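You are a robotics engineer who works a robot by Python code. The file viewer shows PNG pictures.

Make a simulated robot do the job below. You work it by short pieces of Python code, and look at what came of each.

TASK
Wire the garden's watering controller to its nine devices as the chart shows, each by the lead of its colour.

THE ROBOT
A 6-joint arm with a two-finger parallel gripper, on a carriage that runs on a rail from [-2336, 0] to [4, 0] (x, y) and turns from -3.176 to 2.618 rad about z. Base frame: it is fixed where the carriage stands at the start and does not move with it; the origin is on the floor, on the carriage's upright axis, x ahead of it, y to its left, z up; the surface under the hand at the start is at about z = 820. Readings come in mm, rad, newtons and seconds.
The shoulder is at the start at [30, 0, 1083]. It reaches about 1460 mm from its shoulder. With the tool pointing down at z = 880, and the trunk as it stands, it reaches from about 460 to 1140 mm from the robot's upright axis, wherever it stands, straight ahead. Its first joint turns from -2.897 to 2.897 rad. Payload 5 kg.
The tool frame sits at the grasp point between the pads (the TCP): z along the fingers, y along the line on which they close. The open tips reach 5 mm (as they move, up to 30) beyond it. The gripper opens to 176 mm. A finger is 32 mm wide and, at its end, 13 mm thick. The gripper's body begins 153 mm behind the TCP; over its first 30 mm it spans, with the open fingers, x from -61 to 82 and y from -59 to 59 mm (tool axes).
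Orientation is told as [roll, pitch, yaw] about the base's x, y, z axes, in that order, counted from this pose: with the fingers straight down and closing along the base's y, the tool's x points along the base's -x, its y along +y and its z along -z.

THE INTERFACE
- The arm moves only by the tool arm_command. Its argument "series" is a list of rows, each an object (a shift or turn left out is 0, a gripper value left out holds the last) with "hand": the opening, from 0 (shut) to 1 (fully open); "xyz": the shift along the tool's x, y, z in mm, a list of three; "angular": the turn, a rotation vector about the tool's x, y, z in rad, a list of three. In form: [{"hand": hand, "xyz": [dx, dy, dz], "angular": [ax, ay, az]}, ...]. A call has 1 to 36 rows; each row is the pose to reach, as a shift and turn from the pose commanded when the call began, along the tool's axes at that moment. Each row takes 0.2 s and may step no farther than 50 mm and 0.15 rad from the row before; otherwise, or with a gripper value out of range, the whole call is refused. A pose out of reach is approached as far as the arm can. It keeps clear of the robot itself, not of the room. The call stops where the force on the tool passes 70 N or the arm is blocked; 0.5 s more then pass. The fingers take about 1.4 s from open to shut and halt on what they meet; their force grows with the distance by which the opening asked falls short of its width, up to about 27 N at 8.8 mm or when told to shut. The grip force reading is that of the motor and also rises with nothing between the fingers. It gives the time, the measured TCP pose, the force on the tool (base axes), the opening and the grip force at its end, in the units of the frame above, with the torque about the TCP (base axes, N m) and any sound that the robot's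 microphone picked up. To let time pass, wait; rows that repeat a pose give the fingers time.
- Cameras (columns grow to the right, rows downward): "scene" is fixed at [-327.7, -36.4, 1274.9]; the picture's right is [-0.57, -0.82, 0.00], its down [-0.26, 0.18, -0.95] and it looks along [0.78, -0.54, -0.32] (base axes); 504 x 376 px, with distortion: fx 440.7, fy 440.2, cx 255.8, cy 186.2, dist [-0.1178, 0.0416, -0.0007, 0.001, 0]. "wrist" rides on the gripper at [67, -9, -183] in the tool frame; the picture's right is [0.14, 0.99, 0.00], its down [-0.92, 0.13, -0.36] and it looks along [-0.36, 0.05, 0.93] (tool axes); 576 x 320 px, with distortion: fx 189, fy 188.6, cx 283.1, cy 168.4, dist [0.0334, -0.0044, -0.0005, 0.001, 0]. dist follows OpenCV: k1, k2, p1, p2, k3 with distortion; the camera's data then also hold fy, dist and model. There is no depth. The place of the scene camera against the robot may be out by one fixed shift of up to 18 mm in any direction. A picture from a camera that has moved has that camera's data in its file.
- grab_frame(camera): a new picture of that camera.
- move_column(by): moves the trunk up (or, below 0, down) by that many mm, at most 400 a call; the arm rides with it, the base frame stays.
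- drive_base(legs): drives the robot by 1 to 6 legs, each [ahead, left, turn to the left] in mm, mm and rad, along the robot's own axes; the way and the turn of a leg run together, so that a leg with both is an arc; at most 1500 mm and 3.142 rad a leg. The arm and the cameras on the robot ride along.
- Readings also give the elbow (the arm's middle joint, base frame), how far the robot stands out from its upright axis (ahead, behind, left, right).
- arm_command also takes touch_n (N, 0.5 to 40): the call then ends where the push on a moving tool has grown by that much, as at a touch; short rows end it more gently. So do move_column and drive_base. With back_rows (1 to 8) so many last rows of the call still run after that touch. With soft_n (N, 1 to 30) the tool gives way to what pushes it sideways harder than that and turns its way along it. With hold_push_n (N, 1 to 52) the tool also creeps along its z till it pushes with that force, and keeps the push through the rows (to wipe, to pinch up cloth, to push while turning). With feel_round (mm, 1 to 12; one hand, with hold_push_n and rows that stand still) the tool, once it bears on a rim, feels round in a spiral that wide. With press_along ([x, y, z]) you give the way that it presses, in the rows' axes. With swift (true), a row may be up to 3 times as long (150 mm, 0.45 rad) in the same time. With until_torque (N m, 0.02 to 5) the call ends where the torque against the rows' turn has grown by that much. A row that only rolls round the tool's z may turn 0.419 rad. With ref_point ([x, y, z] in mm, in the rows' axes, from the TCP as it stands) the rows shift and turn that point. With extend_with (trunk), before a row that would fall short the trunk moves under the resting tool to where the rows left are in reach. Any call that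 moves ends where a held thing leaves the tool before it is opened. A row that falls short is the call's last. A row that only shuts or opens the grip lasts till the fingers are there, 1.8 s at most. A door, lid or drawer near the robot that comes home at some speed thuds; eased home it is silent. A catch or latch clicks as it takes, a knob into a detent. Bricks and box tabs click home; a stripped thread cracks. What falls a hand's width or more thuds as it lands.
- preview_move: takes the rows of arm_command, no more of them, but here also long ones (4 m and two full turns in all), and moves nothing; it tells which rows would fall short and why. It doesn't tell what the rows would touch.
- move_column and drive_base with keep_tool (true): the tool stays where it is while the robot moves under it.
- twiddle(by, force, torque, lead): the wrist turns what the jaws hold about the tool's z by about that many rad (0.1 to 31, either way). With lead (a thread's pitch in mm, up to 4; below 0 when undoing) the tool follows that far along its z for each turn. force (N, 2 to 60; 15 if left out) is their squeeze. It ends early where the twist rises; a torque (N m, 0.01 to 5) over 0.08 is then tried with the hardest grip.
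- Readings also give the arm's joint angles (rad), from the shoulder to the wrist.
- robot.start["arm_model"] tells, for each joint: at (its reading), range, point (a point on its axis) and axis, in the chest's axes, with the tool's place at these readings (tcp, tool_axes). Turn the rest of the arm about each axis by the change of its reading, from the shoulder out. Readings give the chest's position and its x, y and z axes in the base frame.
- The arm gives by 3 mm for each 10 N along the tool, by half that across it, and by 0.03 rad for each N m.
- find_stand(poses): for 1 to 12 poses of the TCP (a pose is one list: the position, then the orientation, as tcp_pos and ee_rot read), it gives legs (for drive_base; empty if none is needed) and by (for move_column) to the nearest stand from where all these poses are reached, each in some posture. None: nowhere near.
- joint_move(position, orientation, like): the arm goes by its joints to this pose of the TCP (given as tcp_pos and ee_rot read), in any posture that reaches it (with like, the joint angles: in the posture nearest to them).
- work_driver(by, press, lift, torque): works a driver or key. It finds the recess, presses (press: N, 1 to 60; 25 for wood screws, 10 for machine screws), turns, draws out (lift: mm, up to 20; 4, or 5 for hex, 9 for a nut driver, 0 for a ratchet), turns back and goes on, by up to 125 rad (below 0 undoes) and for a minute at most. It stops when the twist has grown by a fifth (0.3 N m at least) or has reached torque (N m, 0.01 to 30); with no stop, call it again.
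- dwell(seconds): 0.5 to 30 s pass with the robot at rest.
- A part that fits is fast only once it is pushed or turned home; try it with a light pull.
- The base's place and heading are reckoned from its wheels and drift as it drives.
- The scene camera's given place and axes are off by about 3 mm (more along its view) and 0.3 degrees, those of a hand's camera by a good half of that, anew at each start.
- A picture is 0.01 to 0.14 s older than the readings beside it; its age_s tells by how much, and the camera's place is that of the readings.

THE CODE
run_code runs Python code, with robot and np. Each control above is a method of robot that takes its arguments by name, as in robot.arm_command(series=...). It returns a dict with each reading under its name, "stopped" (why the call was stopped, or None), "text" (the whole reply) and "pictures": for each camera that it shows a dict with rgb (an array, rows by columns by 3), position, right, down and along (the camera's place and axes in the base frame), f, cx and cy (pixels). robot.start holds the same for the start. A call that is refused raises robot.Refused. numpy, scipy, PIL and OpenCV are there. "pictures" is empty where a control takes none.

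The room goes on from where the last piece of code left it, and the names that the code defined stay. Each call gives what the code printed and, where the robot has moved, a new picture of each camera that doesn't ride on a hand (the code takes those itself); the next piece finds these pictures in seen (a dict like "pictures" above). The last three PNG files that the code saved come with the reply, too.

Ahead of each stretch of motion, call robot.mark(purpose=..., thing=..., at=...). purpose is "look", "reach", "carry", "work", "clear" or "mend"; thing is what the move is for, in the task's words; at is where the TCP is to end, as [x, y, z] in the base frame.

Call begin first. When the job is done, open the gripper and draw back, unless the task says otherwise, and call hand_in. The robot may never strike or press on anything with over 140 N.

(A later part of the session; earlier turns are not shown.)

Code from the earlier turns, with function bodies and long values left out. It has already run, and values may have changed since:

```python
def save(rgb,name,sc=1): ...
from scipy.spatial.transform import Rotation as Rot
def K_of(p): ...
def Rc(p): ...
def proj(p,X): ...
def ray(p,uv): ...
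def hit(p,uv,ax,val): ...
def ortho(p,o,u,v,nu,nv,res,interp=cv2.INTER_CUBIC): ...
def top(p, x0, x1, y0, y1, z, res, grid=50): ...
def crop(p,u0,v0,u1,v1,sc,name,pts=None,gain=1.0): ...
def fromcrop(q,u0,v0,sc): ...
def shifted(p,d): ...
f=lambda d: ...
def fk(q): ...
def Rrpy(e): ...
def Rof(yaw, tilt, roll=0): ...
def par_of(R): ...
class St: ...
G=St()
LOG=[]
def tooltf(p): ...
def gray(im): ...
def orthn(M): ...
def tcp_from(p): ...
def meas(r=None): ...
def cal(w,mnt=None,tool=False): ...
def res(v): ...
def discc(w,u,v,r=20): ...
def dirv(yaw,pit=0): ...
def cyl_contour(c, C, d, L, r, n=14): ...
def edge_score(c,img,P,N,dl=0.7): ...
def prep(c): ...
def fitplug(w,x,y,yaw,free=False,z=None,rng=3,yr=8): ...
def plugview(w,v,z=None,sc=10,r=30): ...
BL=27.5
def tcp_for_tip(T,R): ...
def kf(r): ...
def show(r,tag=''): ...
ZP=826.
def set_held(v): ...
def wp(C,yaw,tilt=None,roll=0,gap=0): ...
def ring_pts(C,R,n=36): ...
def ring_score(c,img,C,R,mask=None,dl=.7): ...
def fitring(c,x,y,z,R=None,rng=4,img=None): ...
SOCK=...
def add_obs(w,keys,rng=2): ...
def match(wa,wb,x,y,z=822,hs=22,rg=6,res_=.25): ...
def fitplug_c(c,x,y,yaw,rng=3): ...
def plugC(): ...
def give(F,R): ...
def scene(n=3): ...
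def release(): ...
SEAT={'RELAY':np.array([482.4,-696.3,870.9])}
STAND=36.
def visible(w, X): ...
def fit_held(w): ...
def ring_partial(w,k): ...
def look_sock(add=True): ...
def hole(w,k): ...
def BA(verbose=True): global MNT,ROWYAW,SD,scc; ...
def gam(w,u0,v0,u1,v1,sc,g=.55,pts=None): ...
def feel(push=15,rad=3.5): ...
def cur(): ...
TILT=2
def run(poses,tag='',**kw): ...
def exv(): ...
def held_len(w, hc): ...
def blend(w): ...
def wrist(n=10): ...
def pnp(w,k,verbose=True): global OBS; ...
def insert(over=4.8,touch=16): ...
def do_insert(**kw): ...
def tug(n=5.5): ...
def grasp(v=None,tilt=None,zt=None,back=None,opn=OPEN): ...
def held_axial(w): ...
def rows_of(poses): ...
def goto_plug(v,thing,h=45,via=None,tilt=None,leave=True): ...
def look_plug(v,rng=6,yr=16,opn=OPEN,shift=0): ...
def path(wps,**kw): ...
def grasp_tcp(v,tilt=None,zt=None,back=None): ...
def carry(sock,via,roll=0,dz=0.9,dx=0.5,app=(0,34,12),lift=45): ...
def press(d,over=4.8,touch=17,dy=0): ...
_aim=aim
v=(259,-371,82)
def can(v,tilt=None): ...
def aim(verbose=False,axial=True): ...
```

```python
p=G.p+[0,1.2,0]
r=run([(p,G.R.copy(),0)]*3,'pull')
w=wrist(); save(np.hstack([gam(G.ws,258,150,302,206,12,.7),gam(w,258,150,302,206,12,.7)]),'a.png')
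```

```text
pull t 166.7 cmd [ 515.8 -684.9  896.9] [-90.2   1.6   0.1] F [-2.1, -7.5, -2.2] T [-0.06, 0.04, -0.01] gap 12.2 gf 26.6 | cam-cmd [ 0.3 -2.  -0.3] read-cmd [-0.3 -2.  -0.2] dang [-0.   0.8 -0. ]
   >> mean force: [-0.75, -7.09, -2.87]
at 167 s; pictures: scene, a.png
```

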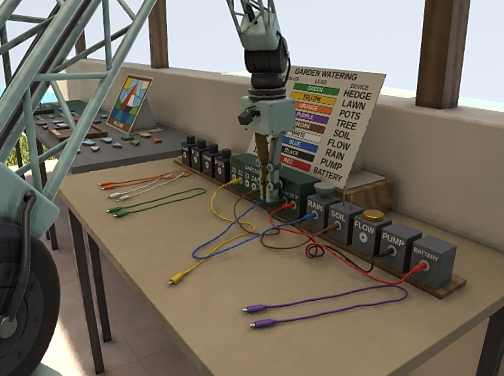

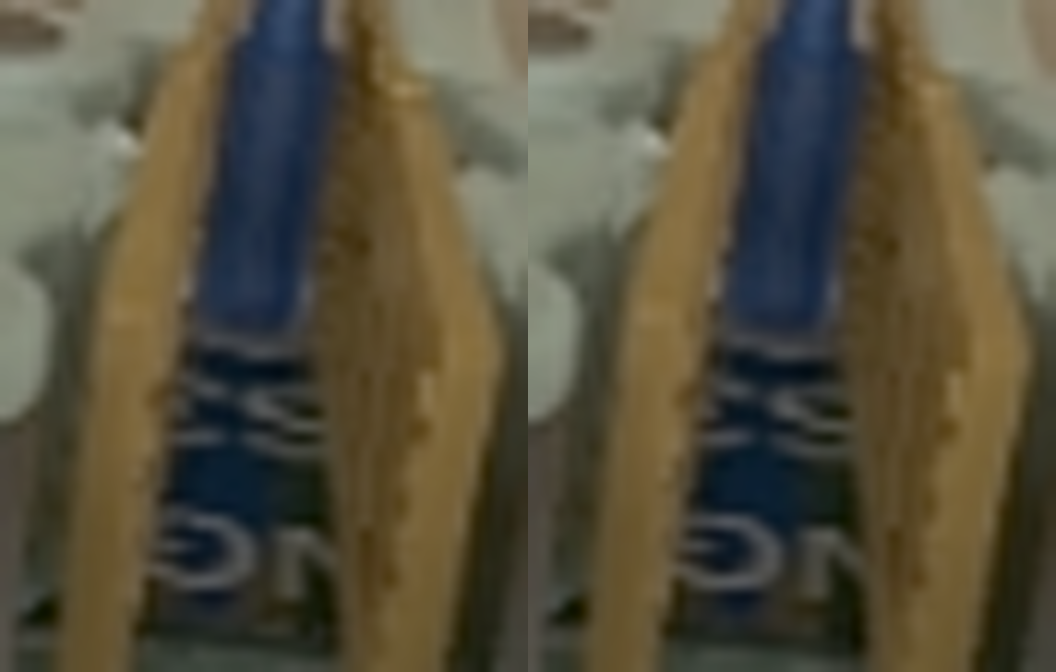

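```python
SEAT['S3']=None
def tug(n=7.2):
    k=G.sock; F=np.array(G.r['force']); 
    p=G.p+[F[0]*.15,F[1]*.35+n*.27+(1.0 if G.r['stopped'] else 0),F[2]*.12]
    robot.mark(purpose='work',thing=G.thing+', light pull',at=list(p))
    r=run([((G.p+p)/2,G.R.copy(),0),(p,G.R.copy(),0),(p,G.R.copy(),0),(p,G.R.copy(),0)],'pull')
    F=np.array(r['force']); Cn=plugC()+give(F,G.R); print('plug - socket',(Cn-SOCK[k]).round(1))
    if F[1]<-1.8: SEAT[k]=None; print('HOLDS')
    w=wrist(); G.ws=w; save(gam(w,250,138,305,208,8,.7),'a.png')
v=(857,-418,111)
goto_plug(v,'white lead, first plug'); look_plug(v)
```

```text
open t 167.9 cmd [ 516.  -685.3  897. ] [-90.3   1.7   0.1] F [0.4, 0.4, 0.0] T [-0.02, 0.01, 0.01] gap 21.9 gf 0.1 | cam-cmd [ 0.1 -0.6  0.4] read-cmd [ 0.6 -1.5  0.1] dang [-0.1  0.7 -0.1]
   >> mean force: [-0.62, -0.93, 0.07]
over t 173.7 cmd [ 860.2 -425.1  895.7] [111.    1.9   0. ] F [0.1, -0.8, 0.7] T [-0.01, 0.04, 0.01] gap 25.4 gf 0.1 | cam-cmd [ 0.4  0.1 -0.2] read-cmd [-0.2  0.6  0.4] dang [ 0.2 -0.3  0. ]
plug [ 857.46 -417.09  110.97] 4.58
at 174 s; pictures: scene, a.png, b.png
```

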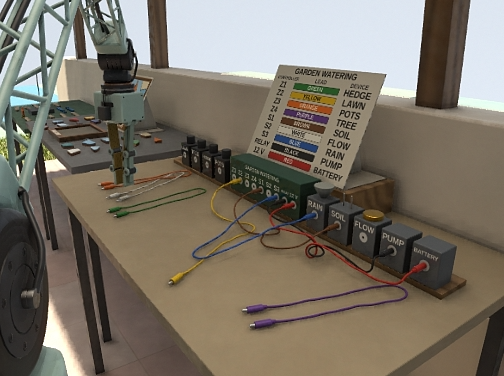

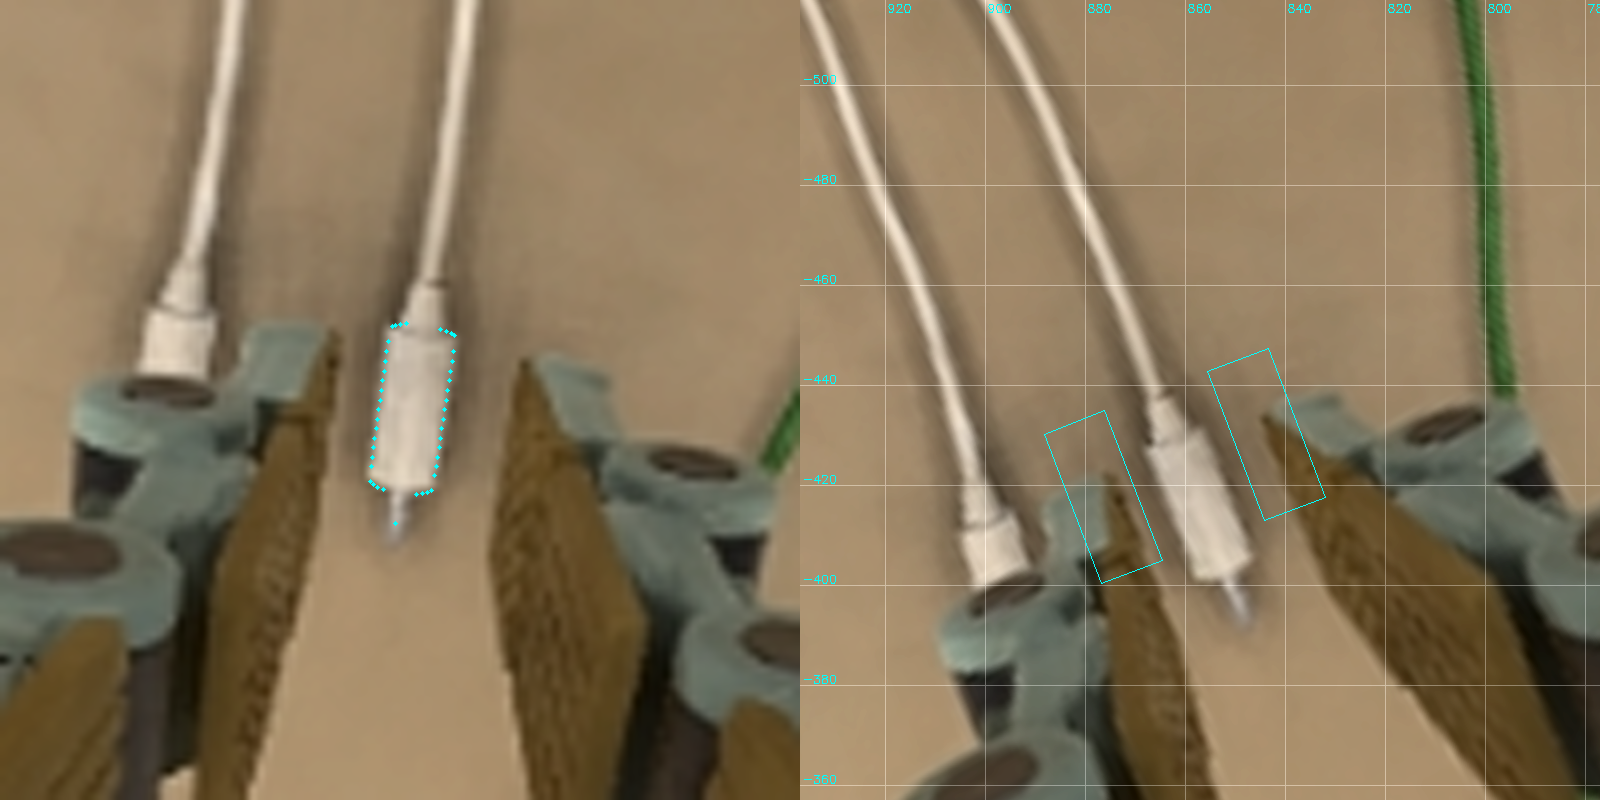

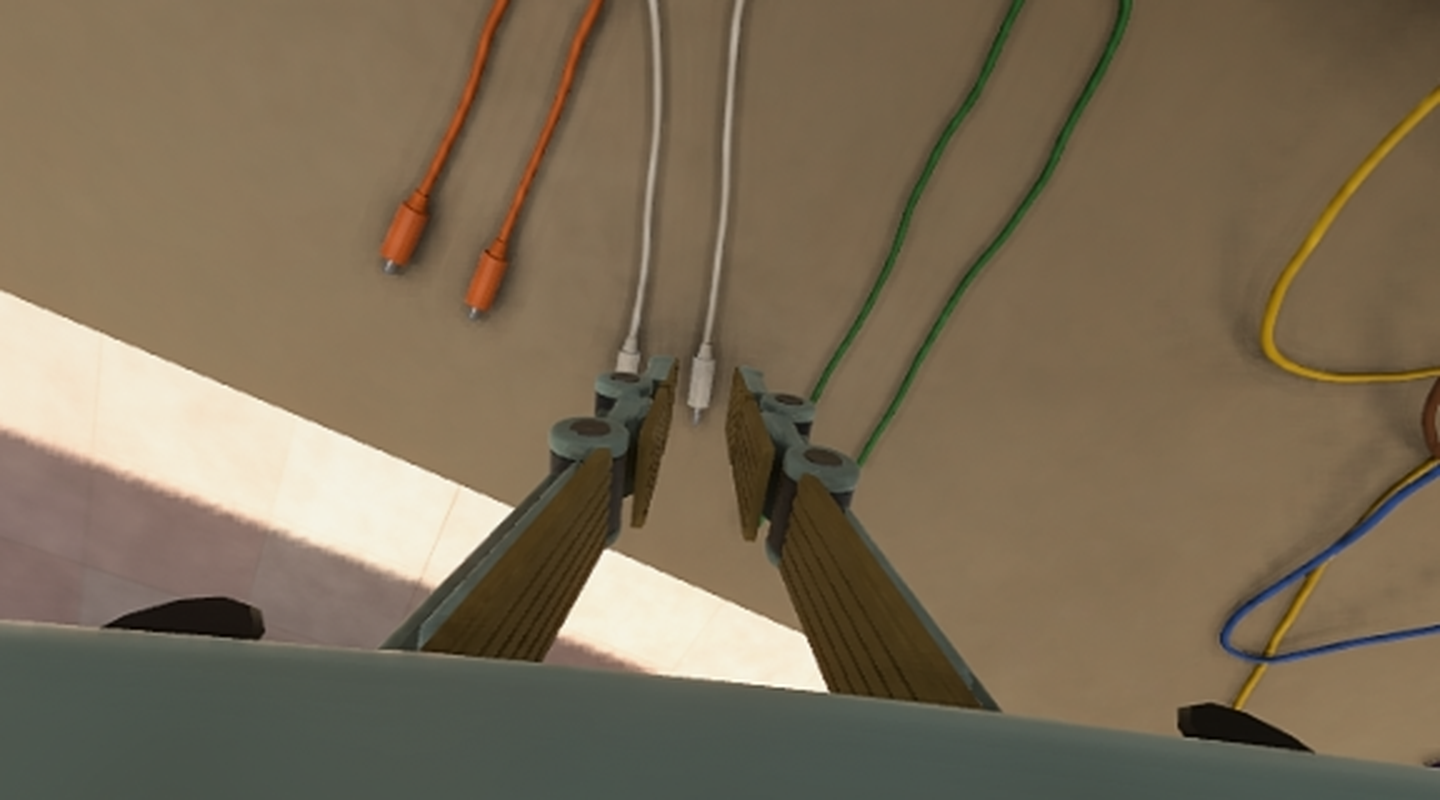

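```python
if grasp():
    C=plugC(); c=cur()
    W=[wp(C+[0,-2,45],c[3]-5,G.tilt),wp([730,-440,935],35,G.tilt),wp([370,-470,965],-60,G.tilt)]
    P=path(W,vmax=40,amax=0.145,ramp=3); print(len(P),robot.preview_move(series=rows_of(P))['text'])
    robot.mark(purpose='carry',thing=G.thing+' to FLOW',at=W[-1][:3])
    run(P,'carry')
    s=scene(); crop(s,80,140,340,300,6,'a.png',gain=1.3); G.w=wrist(); save(G.w['rgb'],'b.png',2.5)
    save(np.clip(top(s,330,1100,-730,-280,825,0.5,50)*1.3,0,255),'c.png')
```

```text
down t 175.0 cmd [ 860.4 -424.8  850.4] [111.    1.9   0. ] F [0.0, -0.5, -0.1] T [0.01, 0.0, 0.02] gap 21.6 gf 0.1 | cam-cmd [-0.  -0.2  0.2] read-cmd [ 0.3  0.8 -0. ] dang [ 0.2 -0.3  0.1]
shut t 175.8 cmd [ 860.5 -424.7  850.5] [111.1   1.9   0. ] F [0.5, -0.1, -0.9] T [0.02, -0.03, 0.02] gap 11.5 gf 26.6 | cam-cmd [-0.  -0.3  0.2] read-cmd [0.3 0.7 0. ] dang [ 0.1 -0.3  0. ]
   >> mean force: [-0.03, 0.18, 0.19]
held [-7.4  0.  24.7] [-0.48 -0.74]
25 every row is in reach
carry t 181.2 cmd [ 365.6 -462.9  989.5] [-60.   2.   0.] F [0.3, 0.3, 0.7] T [0.01, 0.01, 0.0] gap 11.5 gf 26.7 | cam-cmd [0.5 0.2 0.7] read-cmd [-0.6 -0.3 -0.6] dang [ 0.2 -0.2  0.1]
at 182 s; pictures: scene, a.png, b.png, c.png
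```

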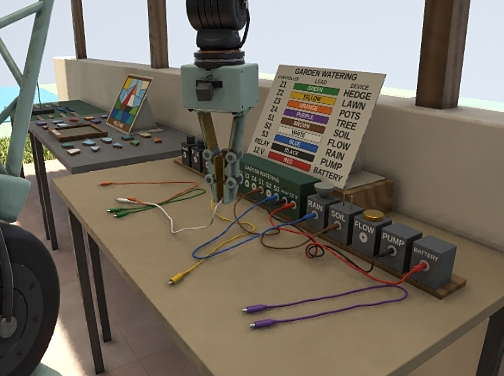

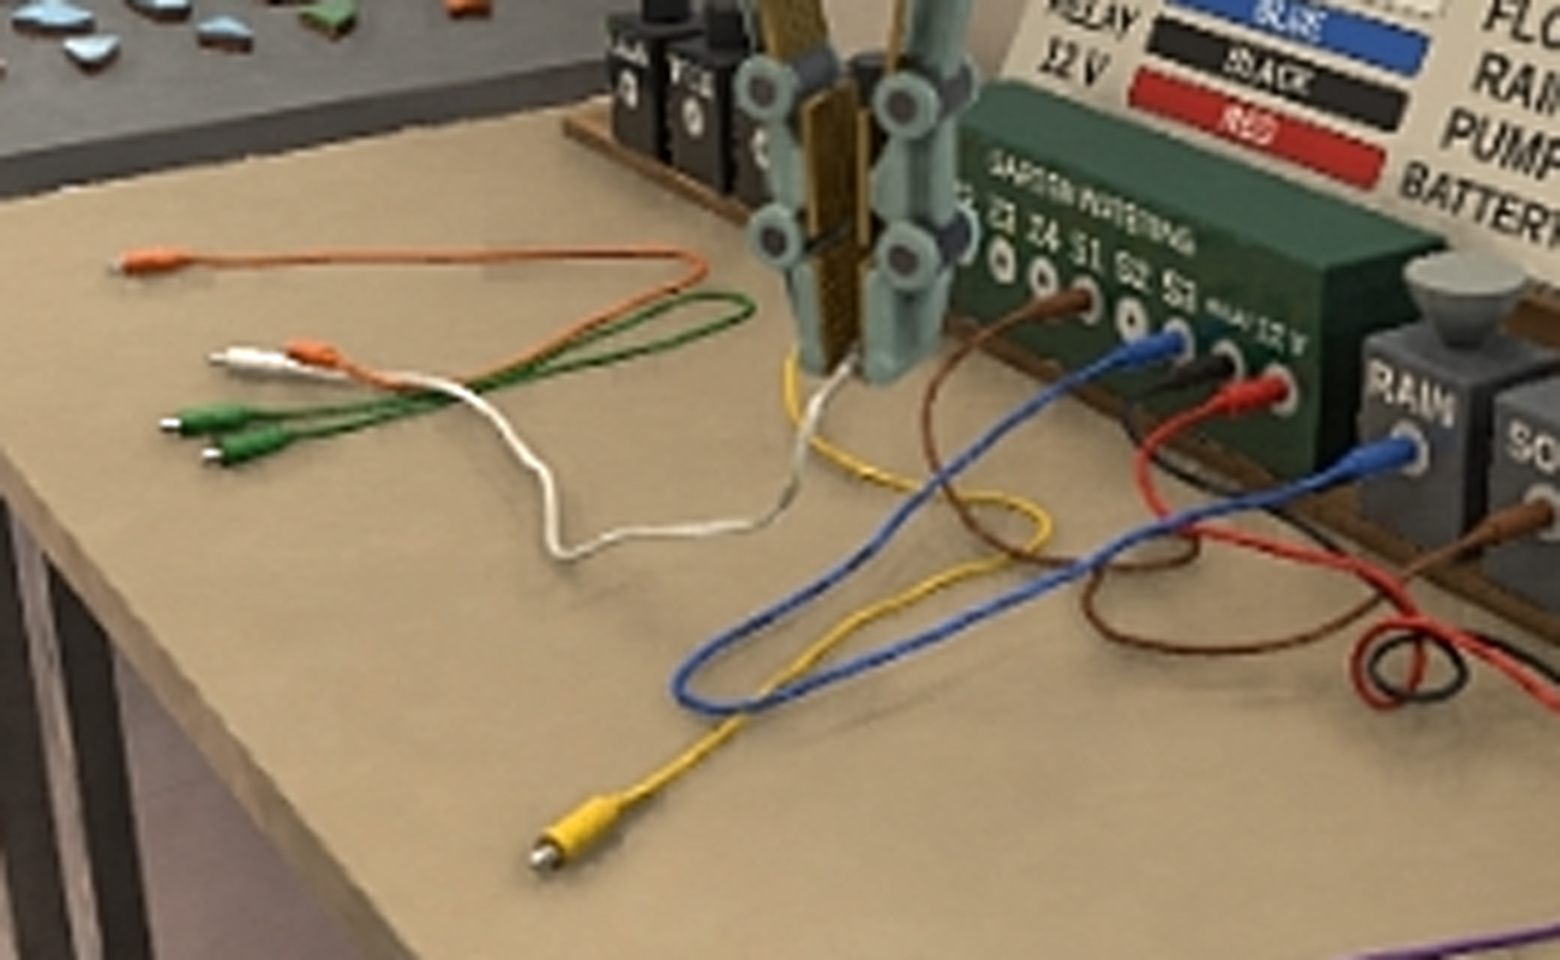

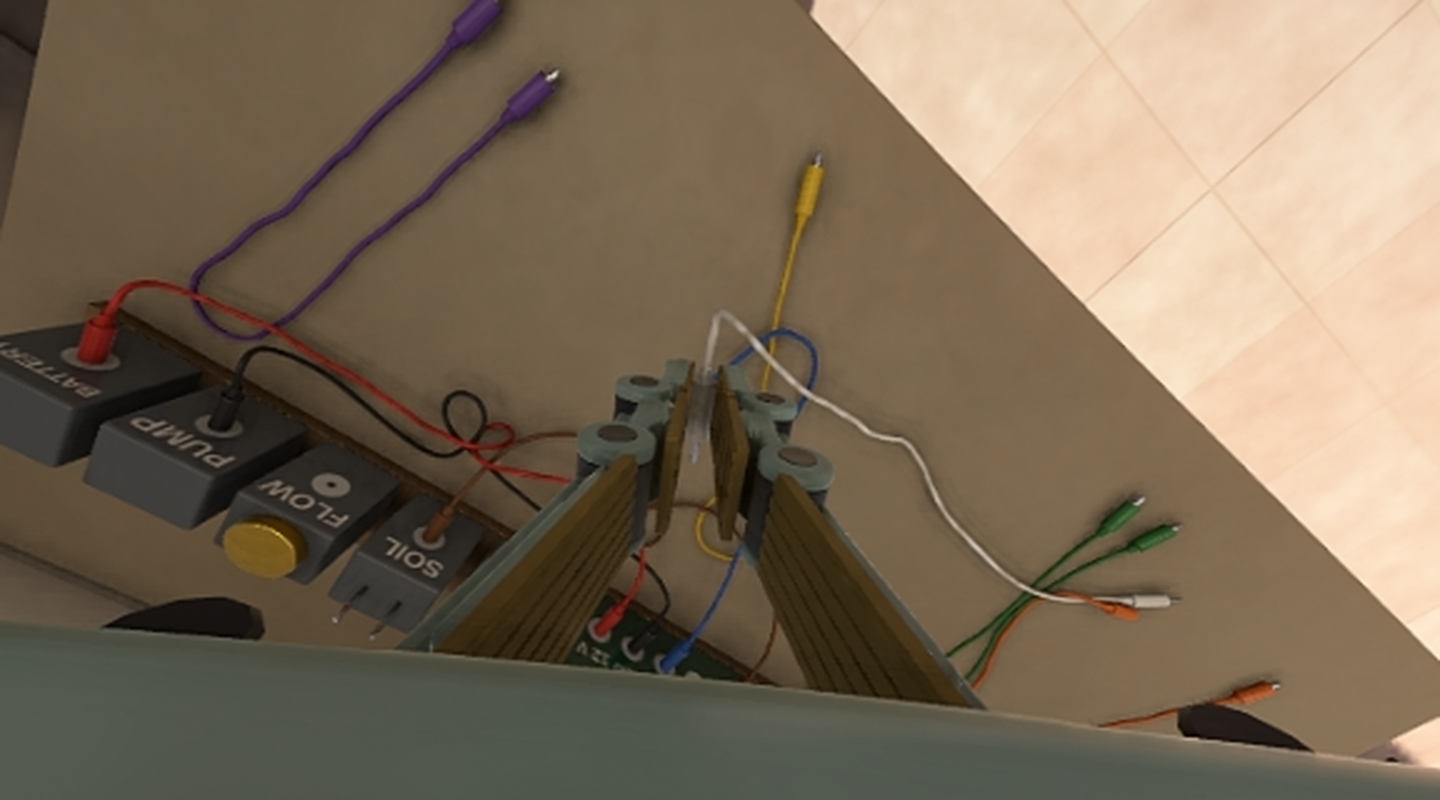

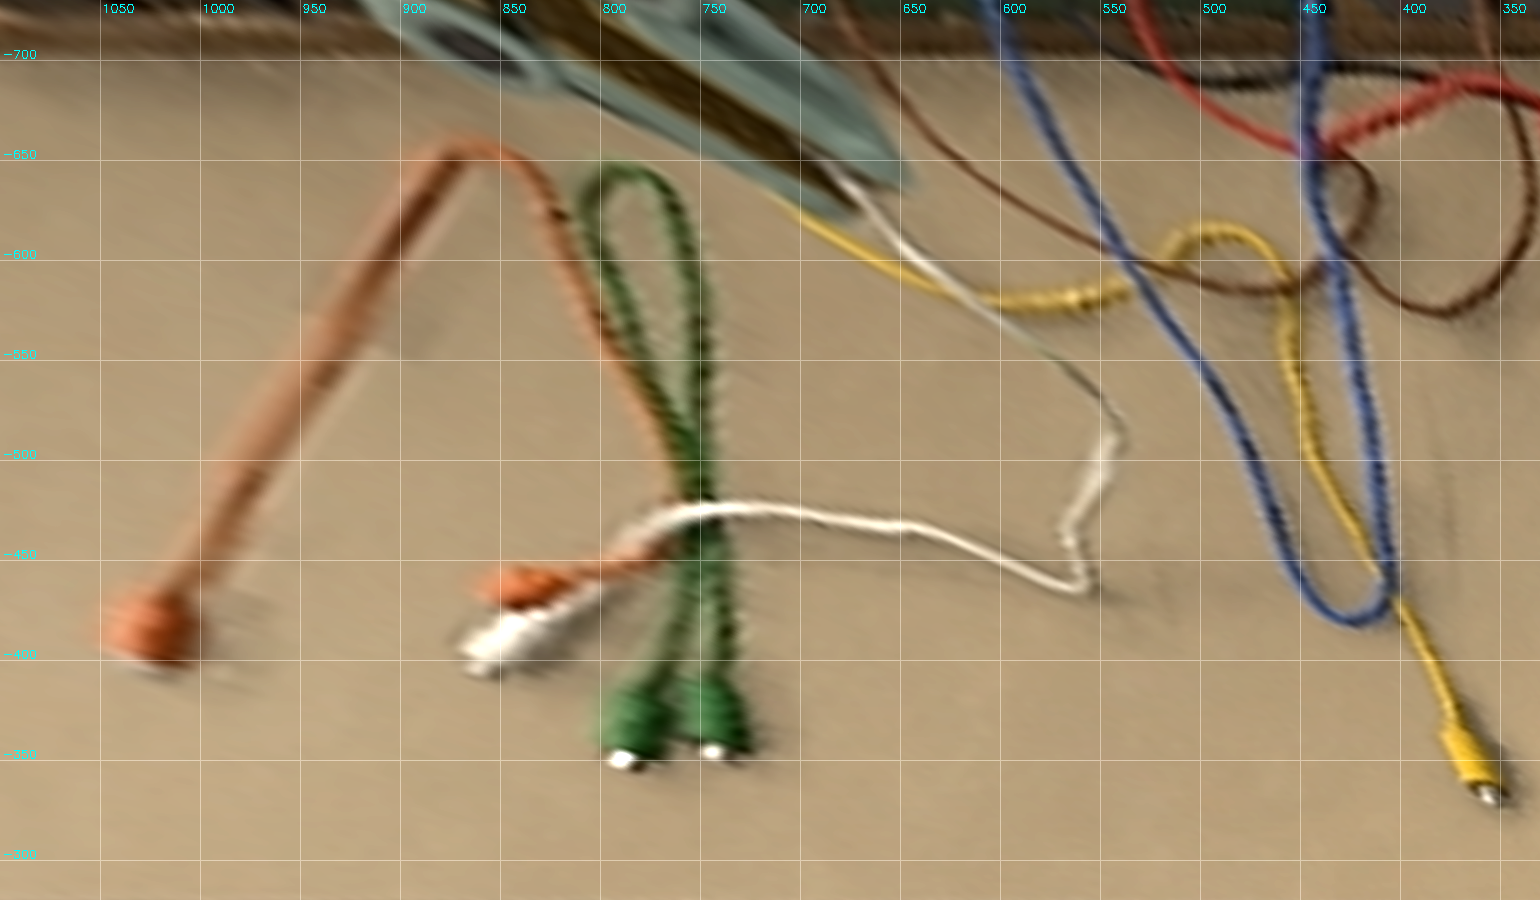

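```python
S=SOCK['FLOW']; G.sock='FLOW'; end=S+[.5,STAND,.9]
W=[wp([175,-525,965],-82,G.tilt),wp(end+[-6,24,30],-89,G.tilt),wp(end,-90,G.tilt)]
P=path(W,vmax=34,amax=0.145,ramp=3); print(len(P),robot.preview_move(series=rows_of(P))['text'])
robot.mark(purpose='carry',thing=G.thing+' to FLOW',at=W[-1][:3])
run(P,'carry'); G.w=wrist(); aim()
s=scene(); crop(s,80,140,400,300,5,'c.png',gain=1.3)
```

```text
15 every row is in reach
carry t 186.1 cmd [ 217.8 -665.4  895.4] [-90.   2.  -0.] F [0.3, -0.4, 0.5] T [-0.05, 0.03, 0.01] gap 11.5 gf 27.0 | cam-cmd [-0.7  1.4  0. ] read-cmd [-0.2 -0.  -0.9] dang [ 0.1 -0.  -0.1]
axial shift -0.7 ends (front,rear) [-0.55  1.09]
rings ['S2', 'FLOW'] view shift [-0.4638  0.0231  0.6973 -0.0004 -0.0005  0.0007] rms 0.37
hole - pin (ray) [  0.73 -13.02  -1.13] (rings) [  0.67 -12.96  -0.92] (commanded) [  0.05 -12.56  -0.43]
shift [0.57 0.   0.1 ] dy 0.4
at 186 s; pictures: scene, a.png, b.png, c.png
```

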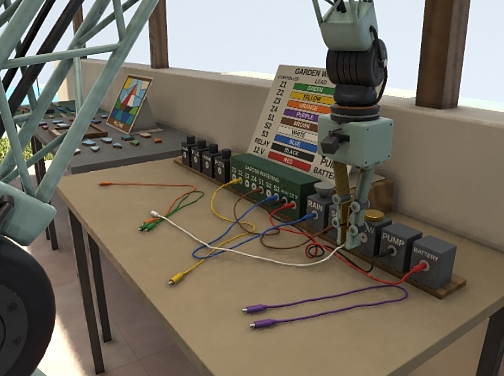

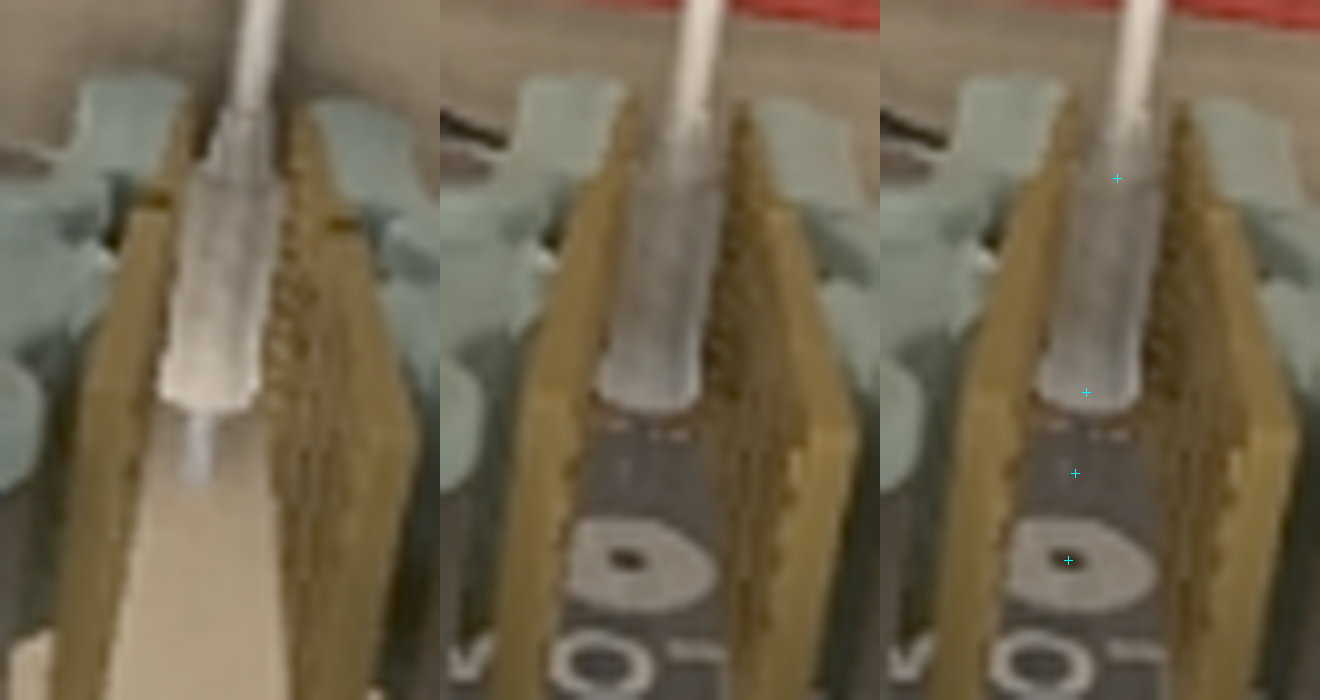

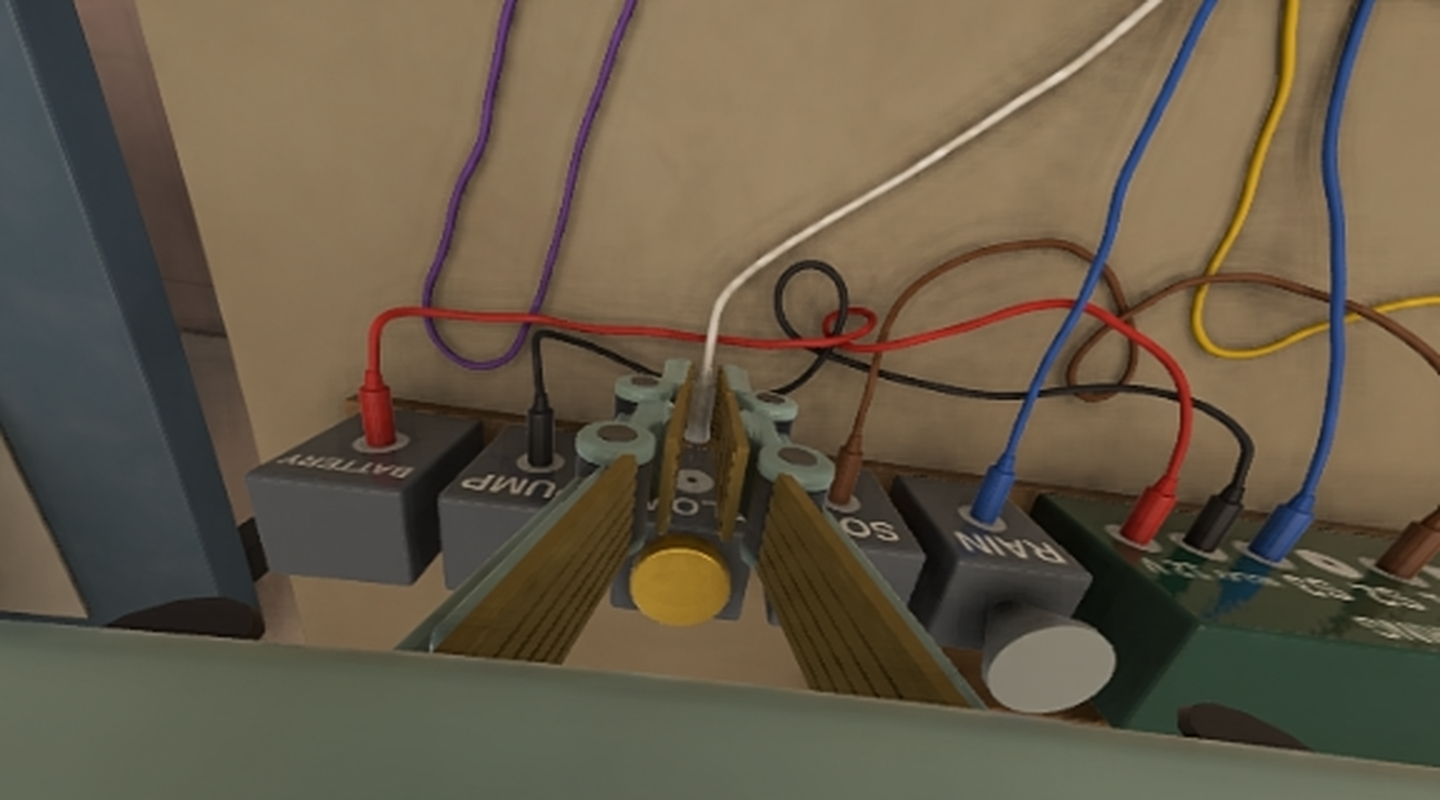

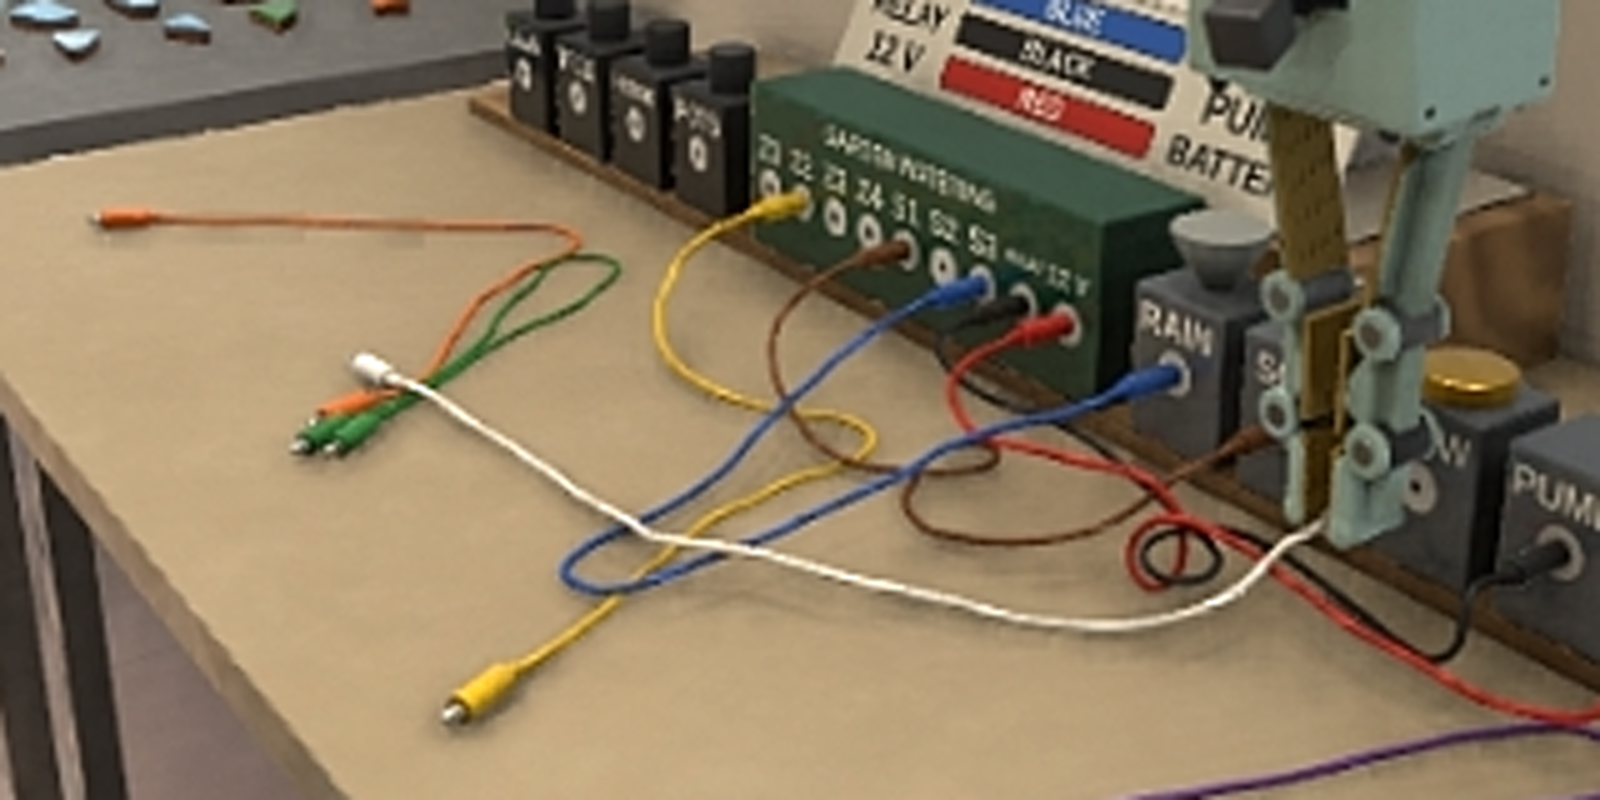

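```python
do_insert()
s=scene(); crop(s,125,190,205,245,18,'c.png',gain=1.3)
```

```text
push t 189.1 cmd [ 219.  -688.2  894.8] [-90.1   1.    0.1] F [0.0, 1.8, 4.9] T [0.38, 0.0, -0.01] gap 11.5 gf 26.2 | cam-cmd [0.1 0.6 1.3] read-cmd [-0.1  0.4  1.6] dang [0. 0. 0.]
   >> heard: snap
   >> stopped in row 11: the force on the tool changed by as much as was asked; the commanded pose now lies on the row's line, as far along as the tool got
plug - socket [ 1.2 15.5  1.2]
pull t 190.1 cmd [ 218.9 -685.1  896.1] [-90.1   1.    0.1] F [-1.1, -6.9, -0.2] T [-0.12, 0.04, -0.05] gap 11.5 gf 26.2 | cam-cmd [-0.2 -2.4  1.1] read-cmd [-0.7 -2.9  0.4] dang [-0.   1.3  0.2]
   >> mean force: [-1.27, -6.59, -0.15]
plug - socket [ 0.8 15.9  1. ]
HOLDS
at 190 s; pictures: scene, a.png, b.png, c.png
```

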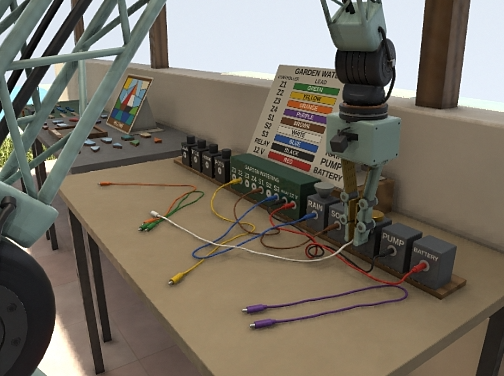

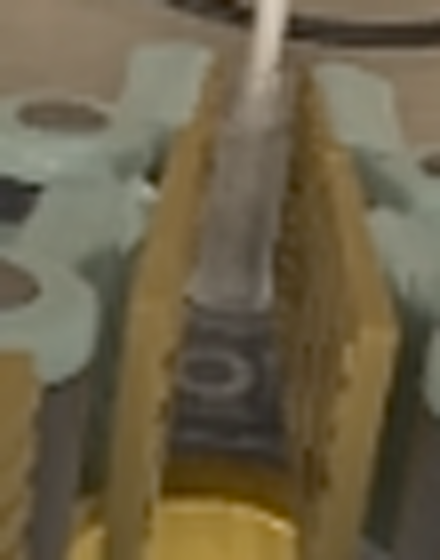

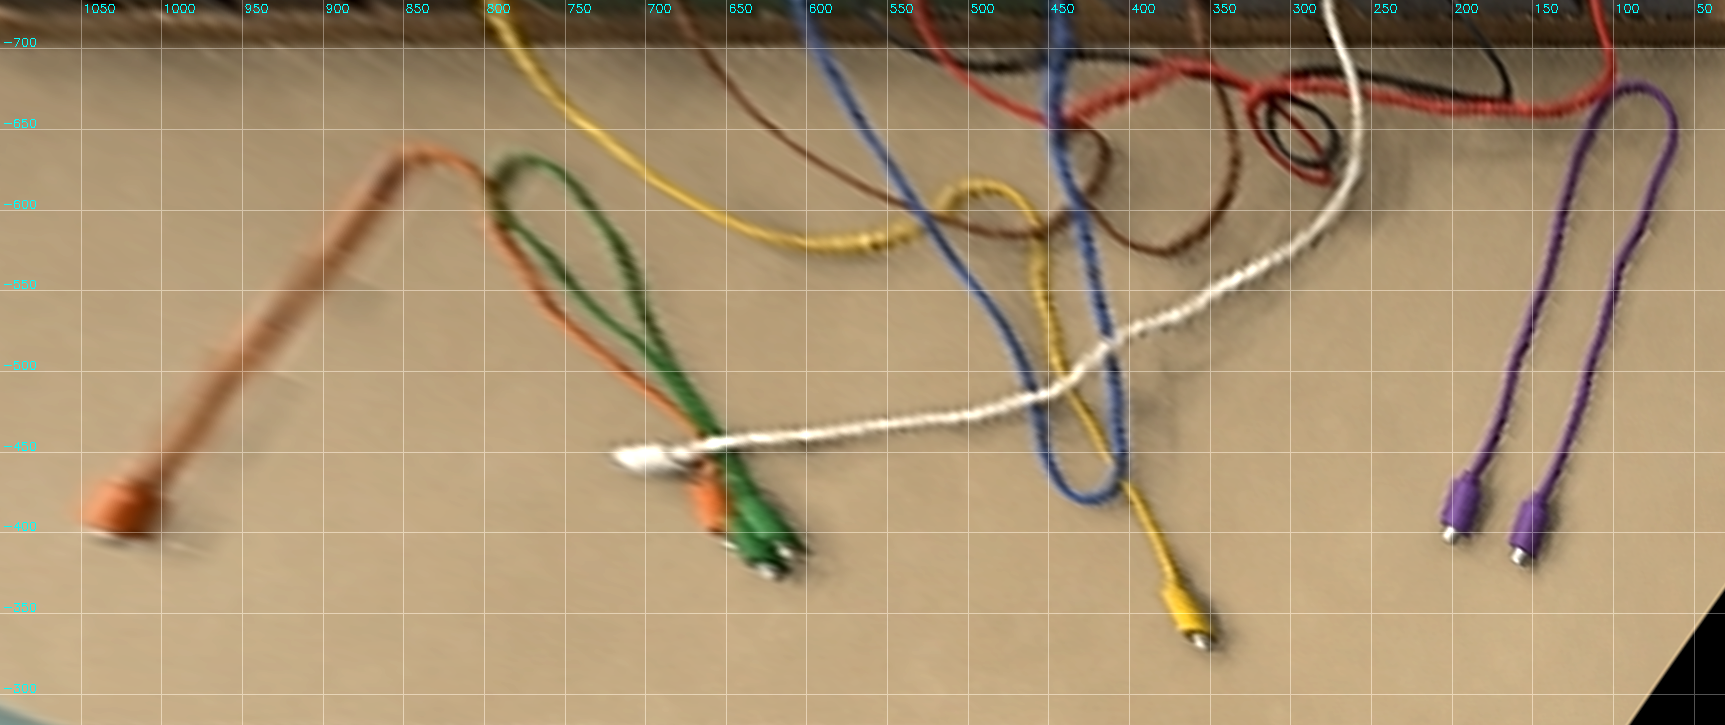

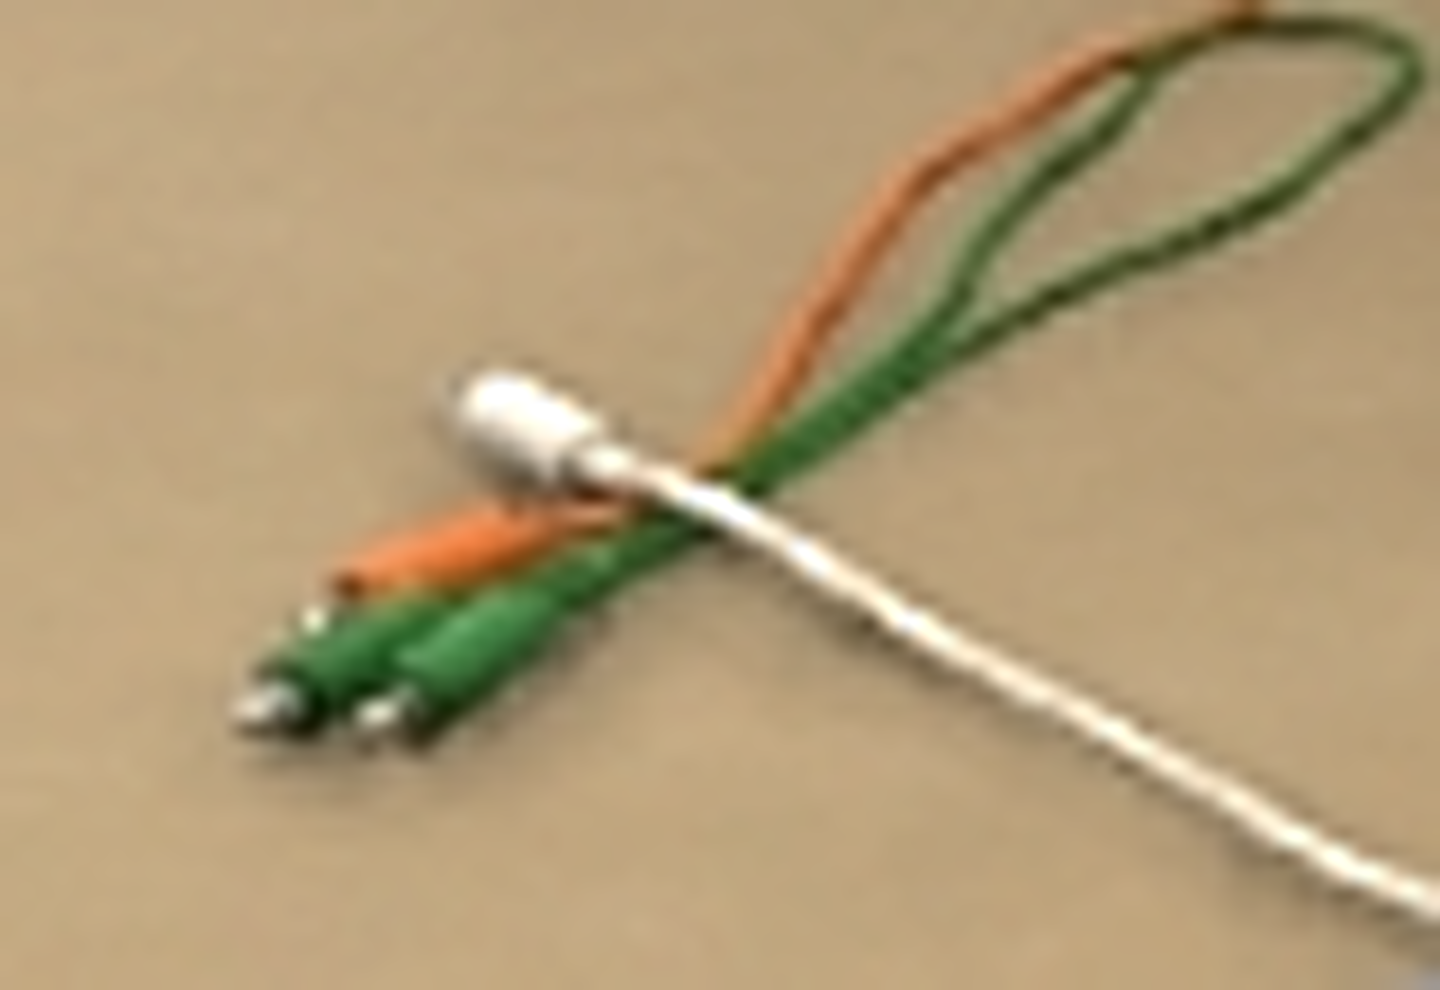

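```python
v=(697,-447,8)
goto_plug(v,'white lead, second plug'); look_plug(v,rng=9,yr=16)
```

```text
open t 191.0 cmd [ 218.7 -686.1  896.3] [-90.1   1.3   0.1] F [0.0, -0.6, -0.7] T [0.01, 0.0, 0.02] gap 21.4 gf 0.0 | cam-cmd [-0.  -1.4  0.7] read-cmd [-0.4 -1.9  0.2] dang [-0.   1.   0.2]
   >> mean force: [-0.24, -0.33, 0.4]
over t 194.7 cmd [ 688.1 -447.6  892.1] [ 8.   2.  -0.2] F [-0.1, 0.5, -0.4] T [-0.01, -0.02, -0.02] gap 25.4 gf 0.1 | cam-cmd [-0.3 -0.5 -1.4] read-cmd [-0.3  1.1 -1.6] dang [ 0.  -0.1 -0.7]
plug [ 691.43 -445.49    7.41] 4.62
at 195 s; pictures: scene, a.png, b.png
```

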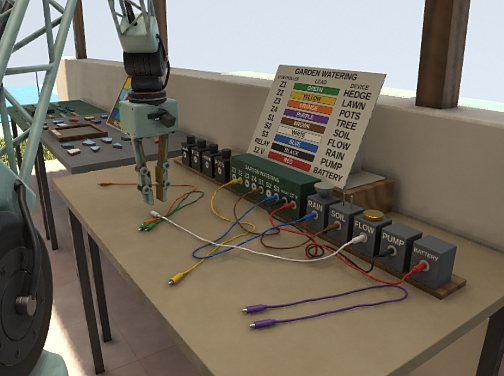

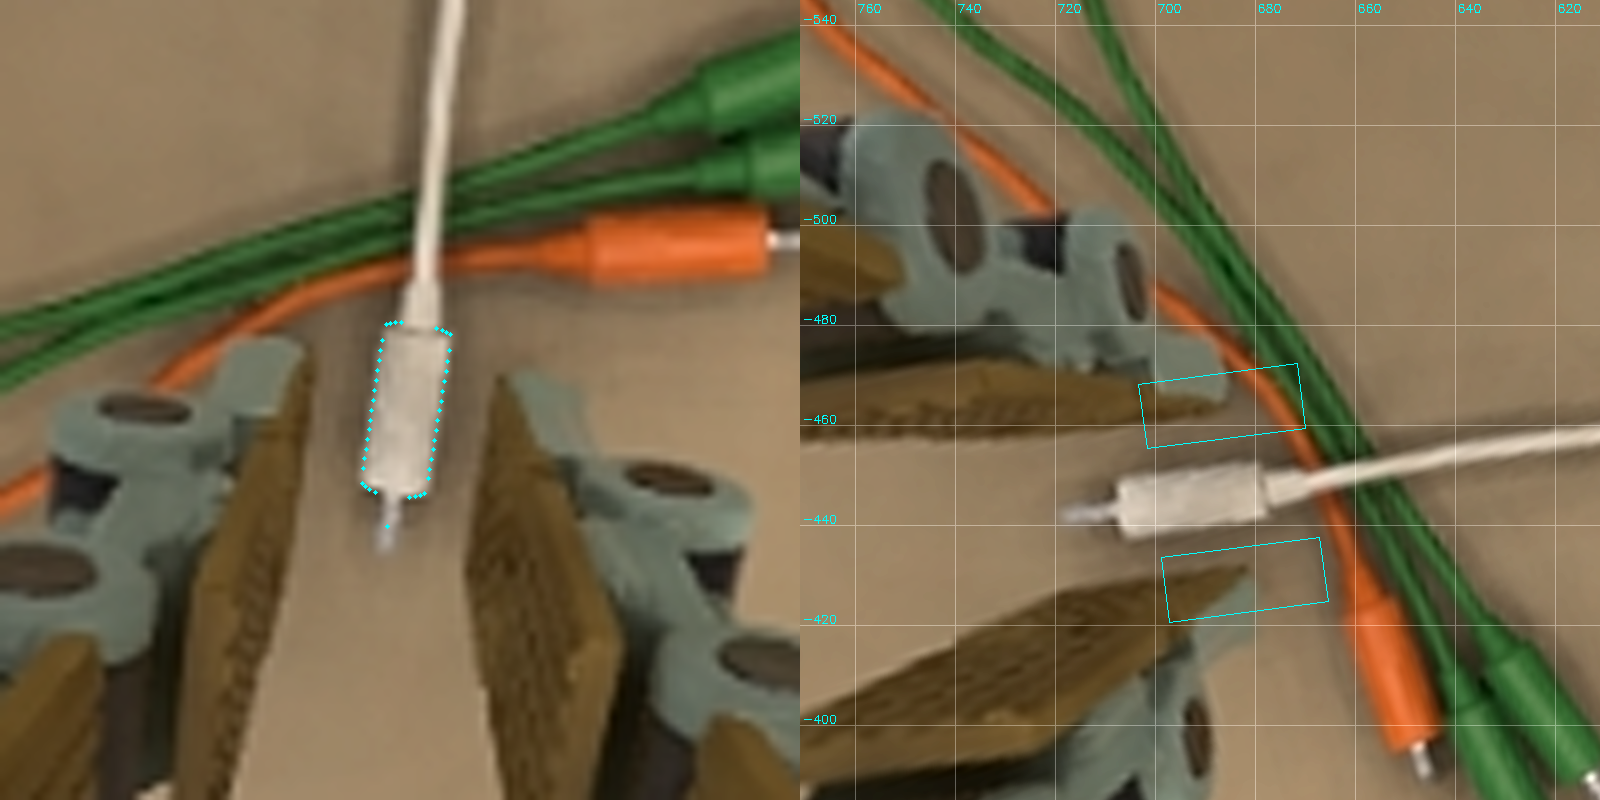

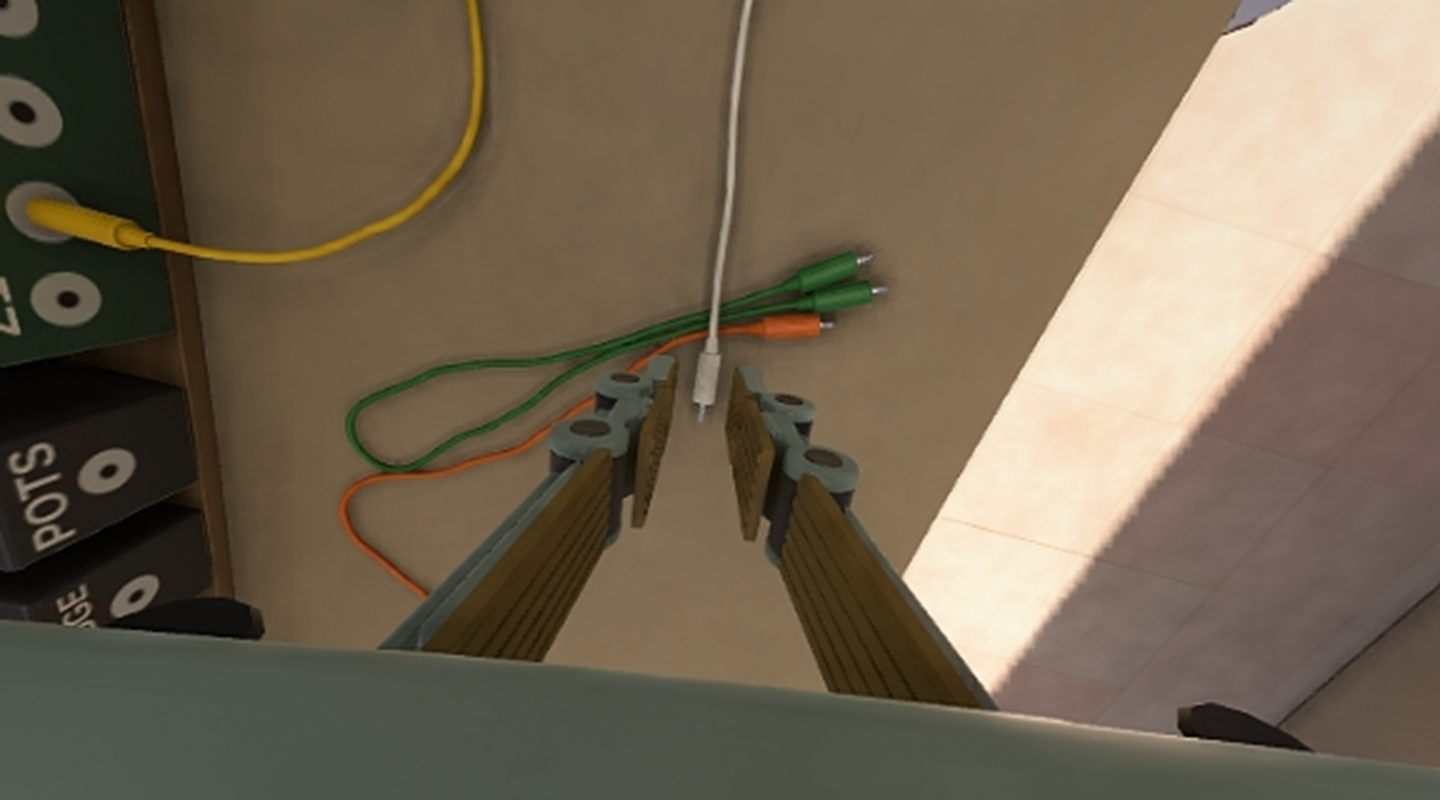

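```python
def resync():
    pc,Rc_=meas(); G.p=(pc+np.array(G.r['tcp_pos']))/2; G.R=Rot.from_matrix(np.array([Rc_,Rrpy(G.r['ee_rot'])])).mean().as_matrix(); G.C=np.eye(3)*.5
def run(poses,tag='',**kw):
    p0=G.p.copy()
    r=robot.arm_command(series=rows_of(poses),**kw)
    G.r=r; LOG.append(r); G.gap=poses[-1][2]
    if 'hold_push_n' in kw or 'soft_n' in kw:
        G.p,G.R=meas(); G.C=np.eye(3)*25
    elif r['stopped']:
        same=Rot.from_matrix(G.R.T@poses[-1][1]).magnitude()<1e-3
        p,R=meas(); G.p=p; G.C=np.eye(3)*25
        if not same: G.R=R
    else:
        d=np.linalg.norm(poses[-1][0]-p0)
        G.C=G.C+np.eye(3)*(0.004+(0.0018*d)**2)
        G.p,G.R=poses[-1][0].copy(),poses[-1][1].copy()
    kf(r); show(r,tag); return r
resync(); print(G.p,par_of(G.R)); G.w=wrist(); G.v,_=fitplug(G.w,*G.v); print(G.v)
def slide_in(ahead,opn,v=None):
    v=G.v if v is None else v; d=dirv(v[2]); off=G.w['tcp']-G.w['cmd'][0]; g=grasp_tcp(v)-off*[1,1,.5]
    robot.mark(purpose='reach',thing=G.thing,at=list(g))
    P=path([[*(g+(ahead+1)*d+[0,0,15]),v[2],TILT,0,opn],[*(g+ahead*d+[0,0,.3]),v[2],TILT,0,opn],[*(g+.5*ahead*d),v[2],TILT,0,opn],[*g,v[2],TILT,0,opn]],vmax=9,ramp=1.5)
    r=run(P,'down')
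    G.w=wrist(); look_plug(v,rng=3,yr=8,opn=opn)
    G.it=G.w['R'].T@(np.r_[G.v[:2],ZP]-G.w['tcp']); print('in tool',G.it.round(2))
slide_in(17,19)
```

```text
[ 687.805399   -447.27913716  890.60530661] [ 7.97727029  1.80068339 -0.86509847]
[ 691.15431313 -445.59471926    7.40329201]
down t 196.8 cmd [ 683.8 -446.5  850.8] [ 7.4  2.  -0. ] F [-1.1, -0.5, 0.9] T [0.0, 0.01, -0.01] gap 18.8 gf 0.1 | cam-cmd [ 0.6 -0.5  0.3] read-cmd [1.  0.6 0.3] dang [ 0.1  0.1 -0.2]
plug [ 685.97 -444.91    9.11] 4.37
in tool [-0.85  1.44 25.02]
at 197 s; pictures: scene, a.png, b.png
```

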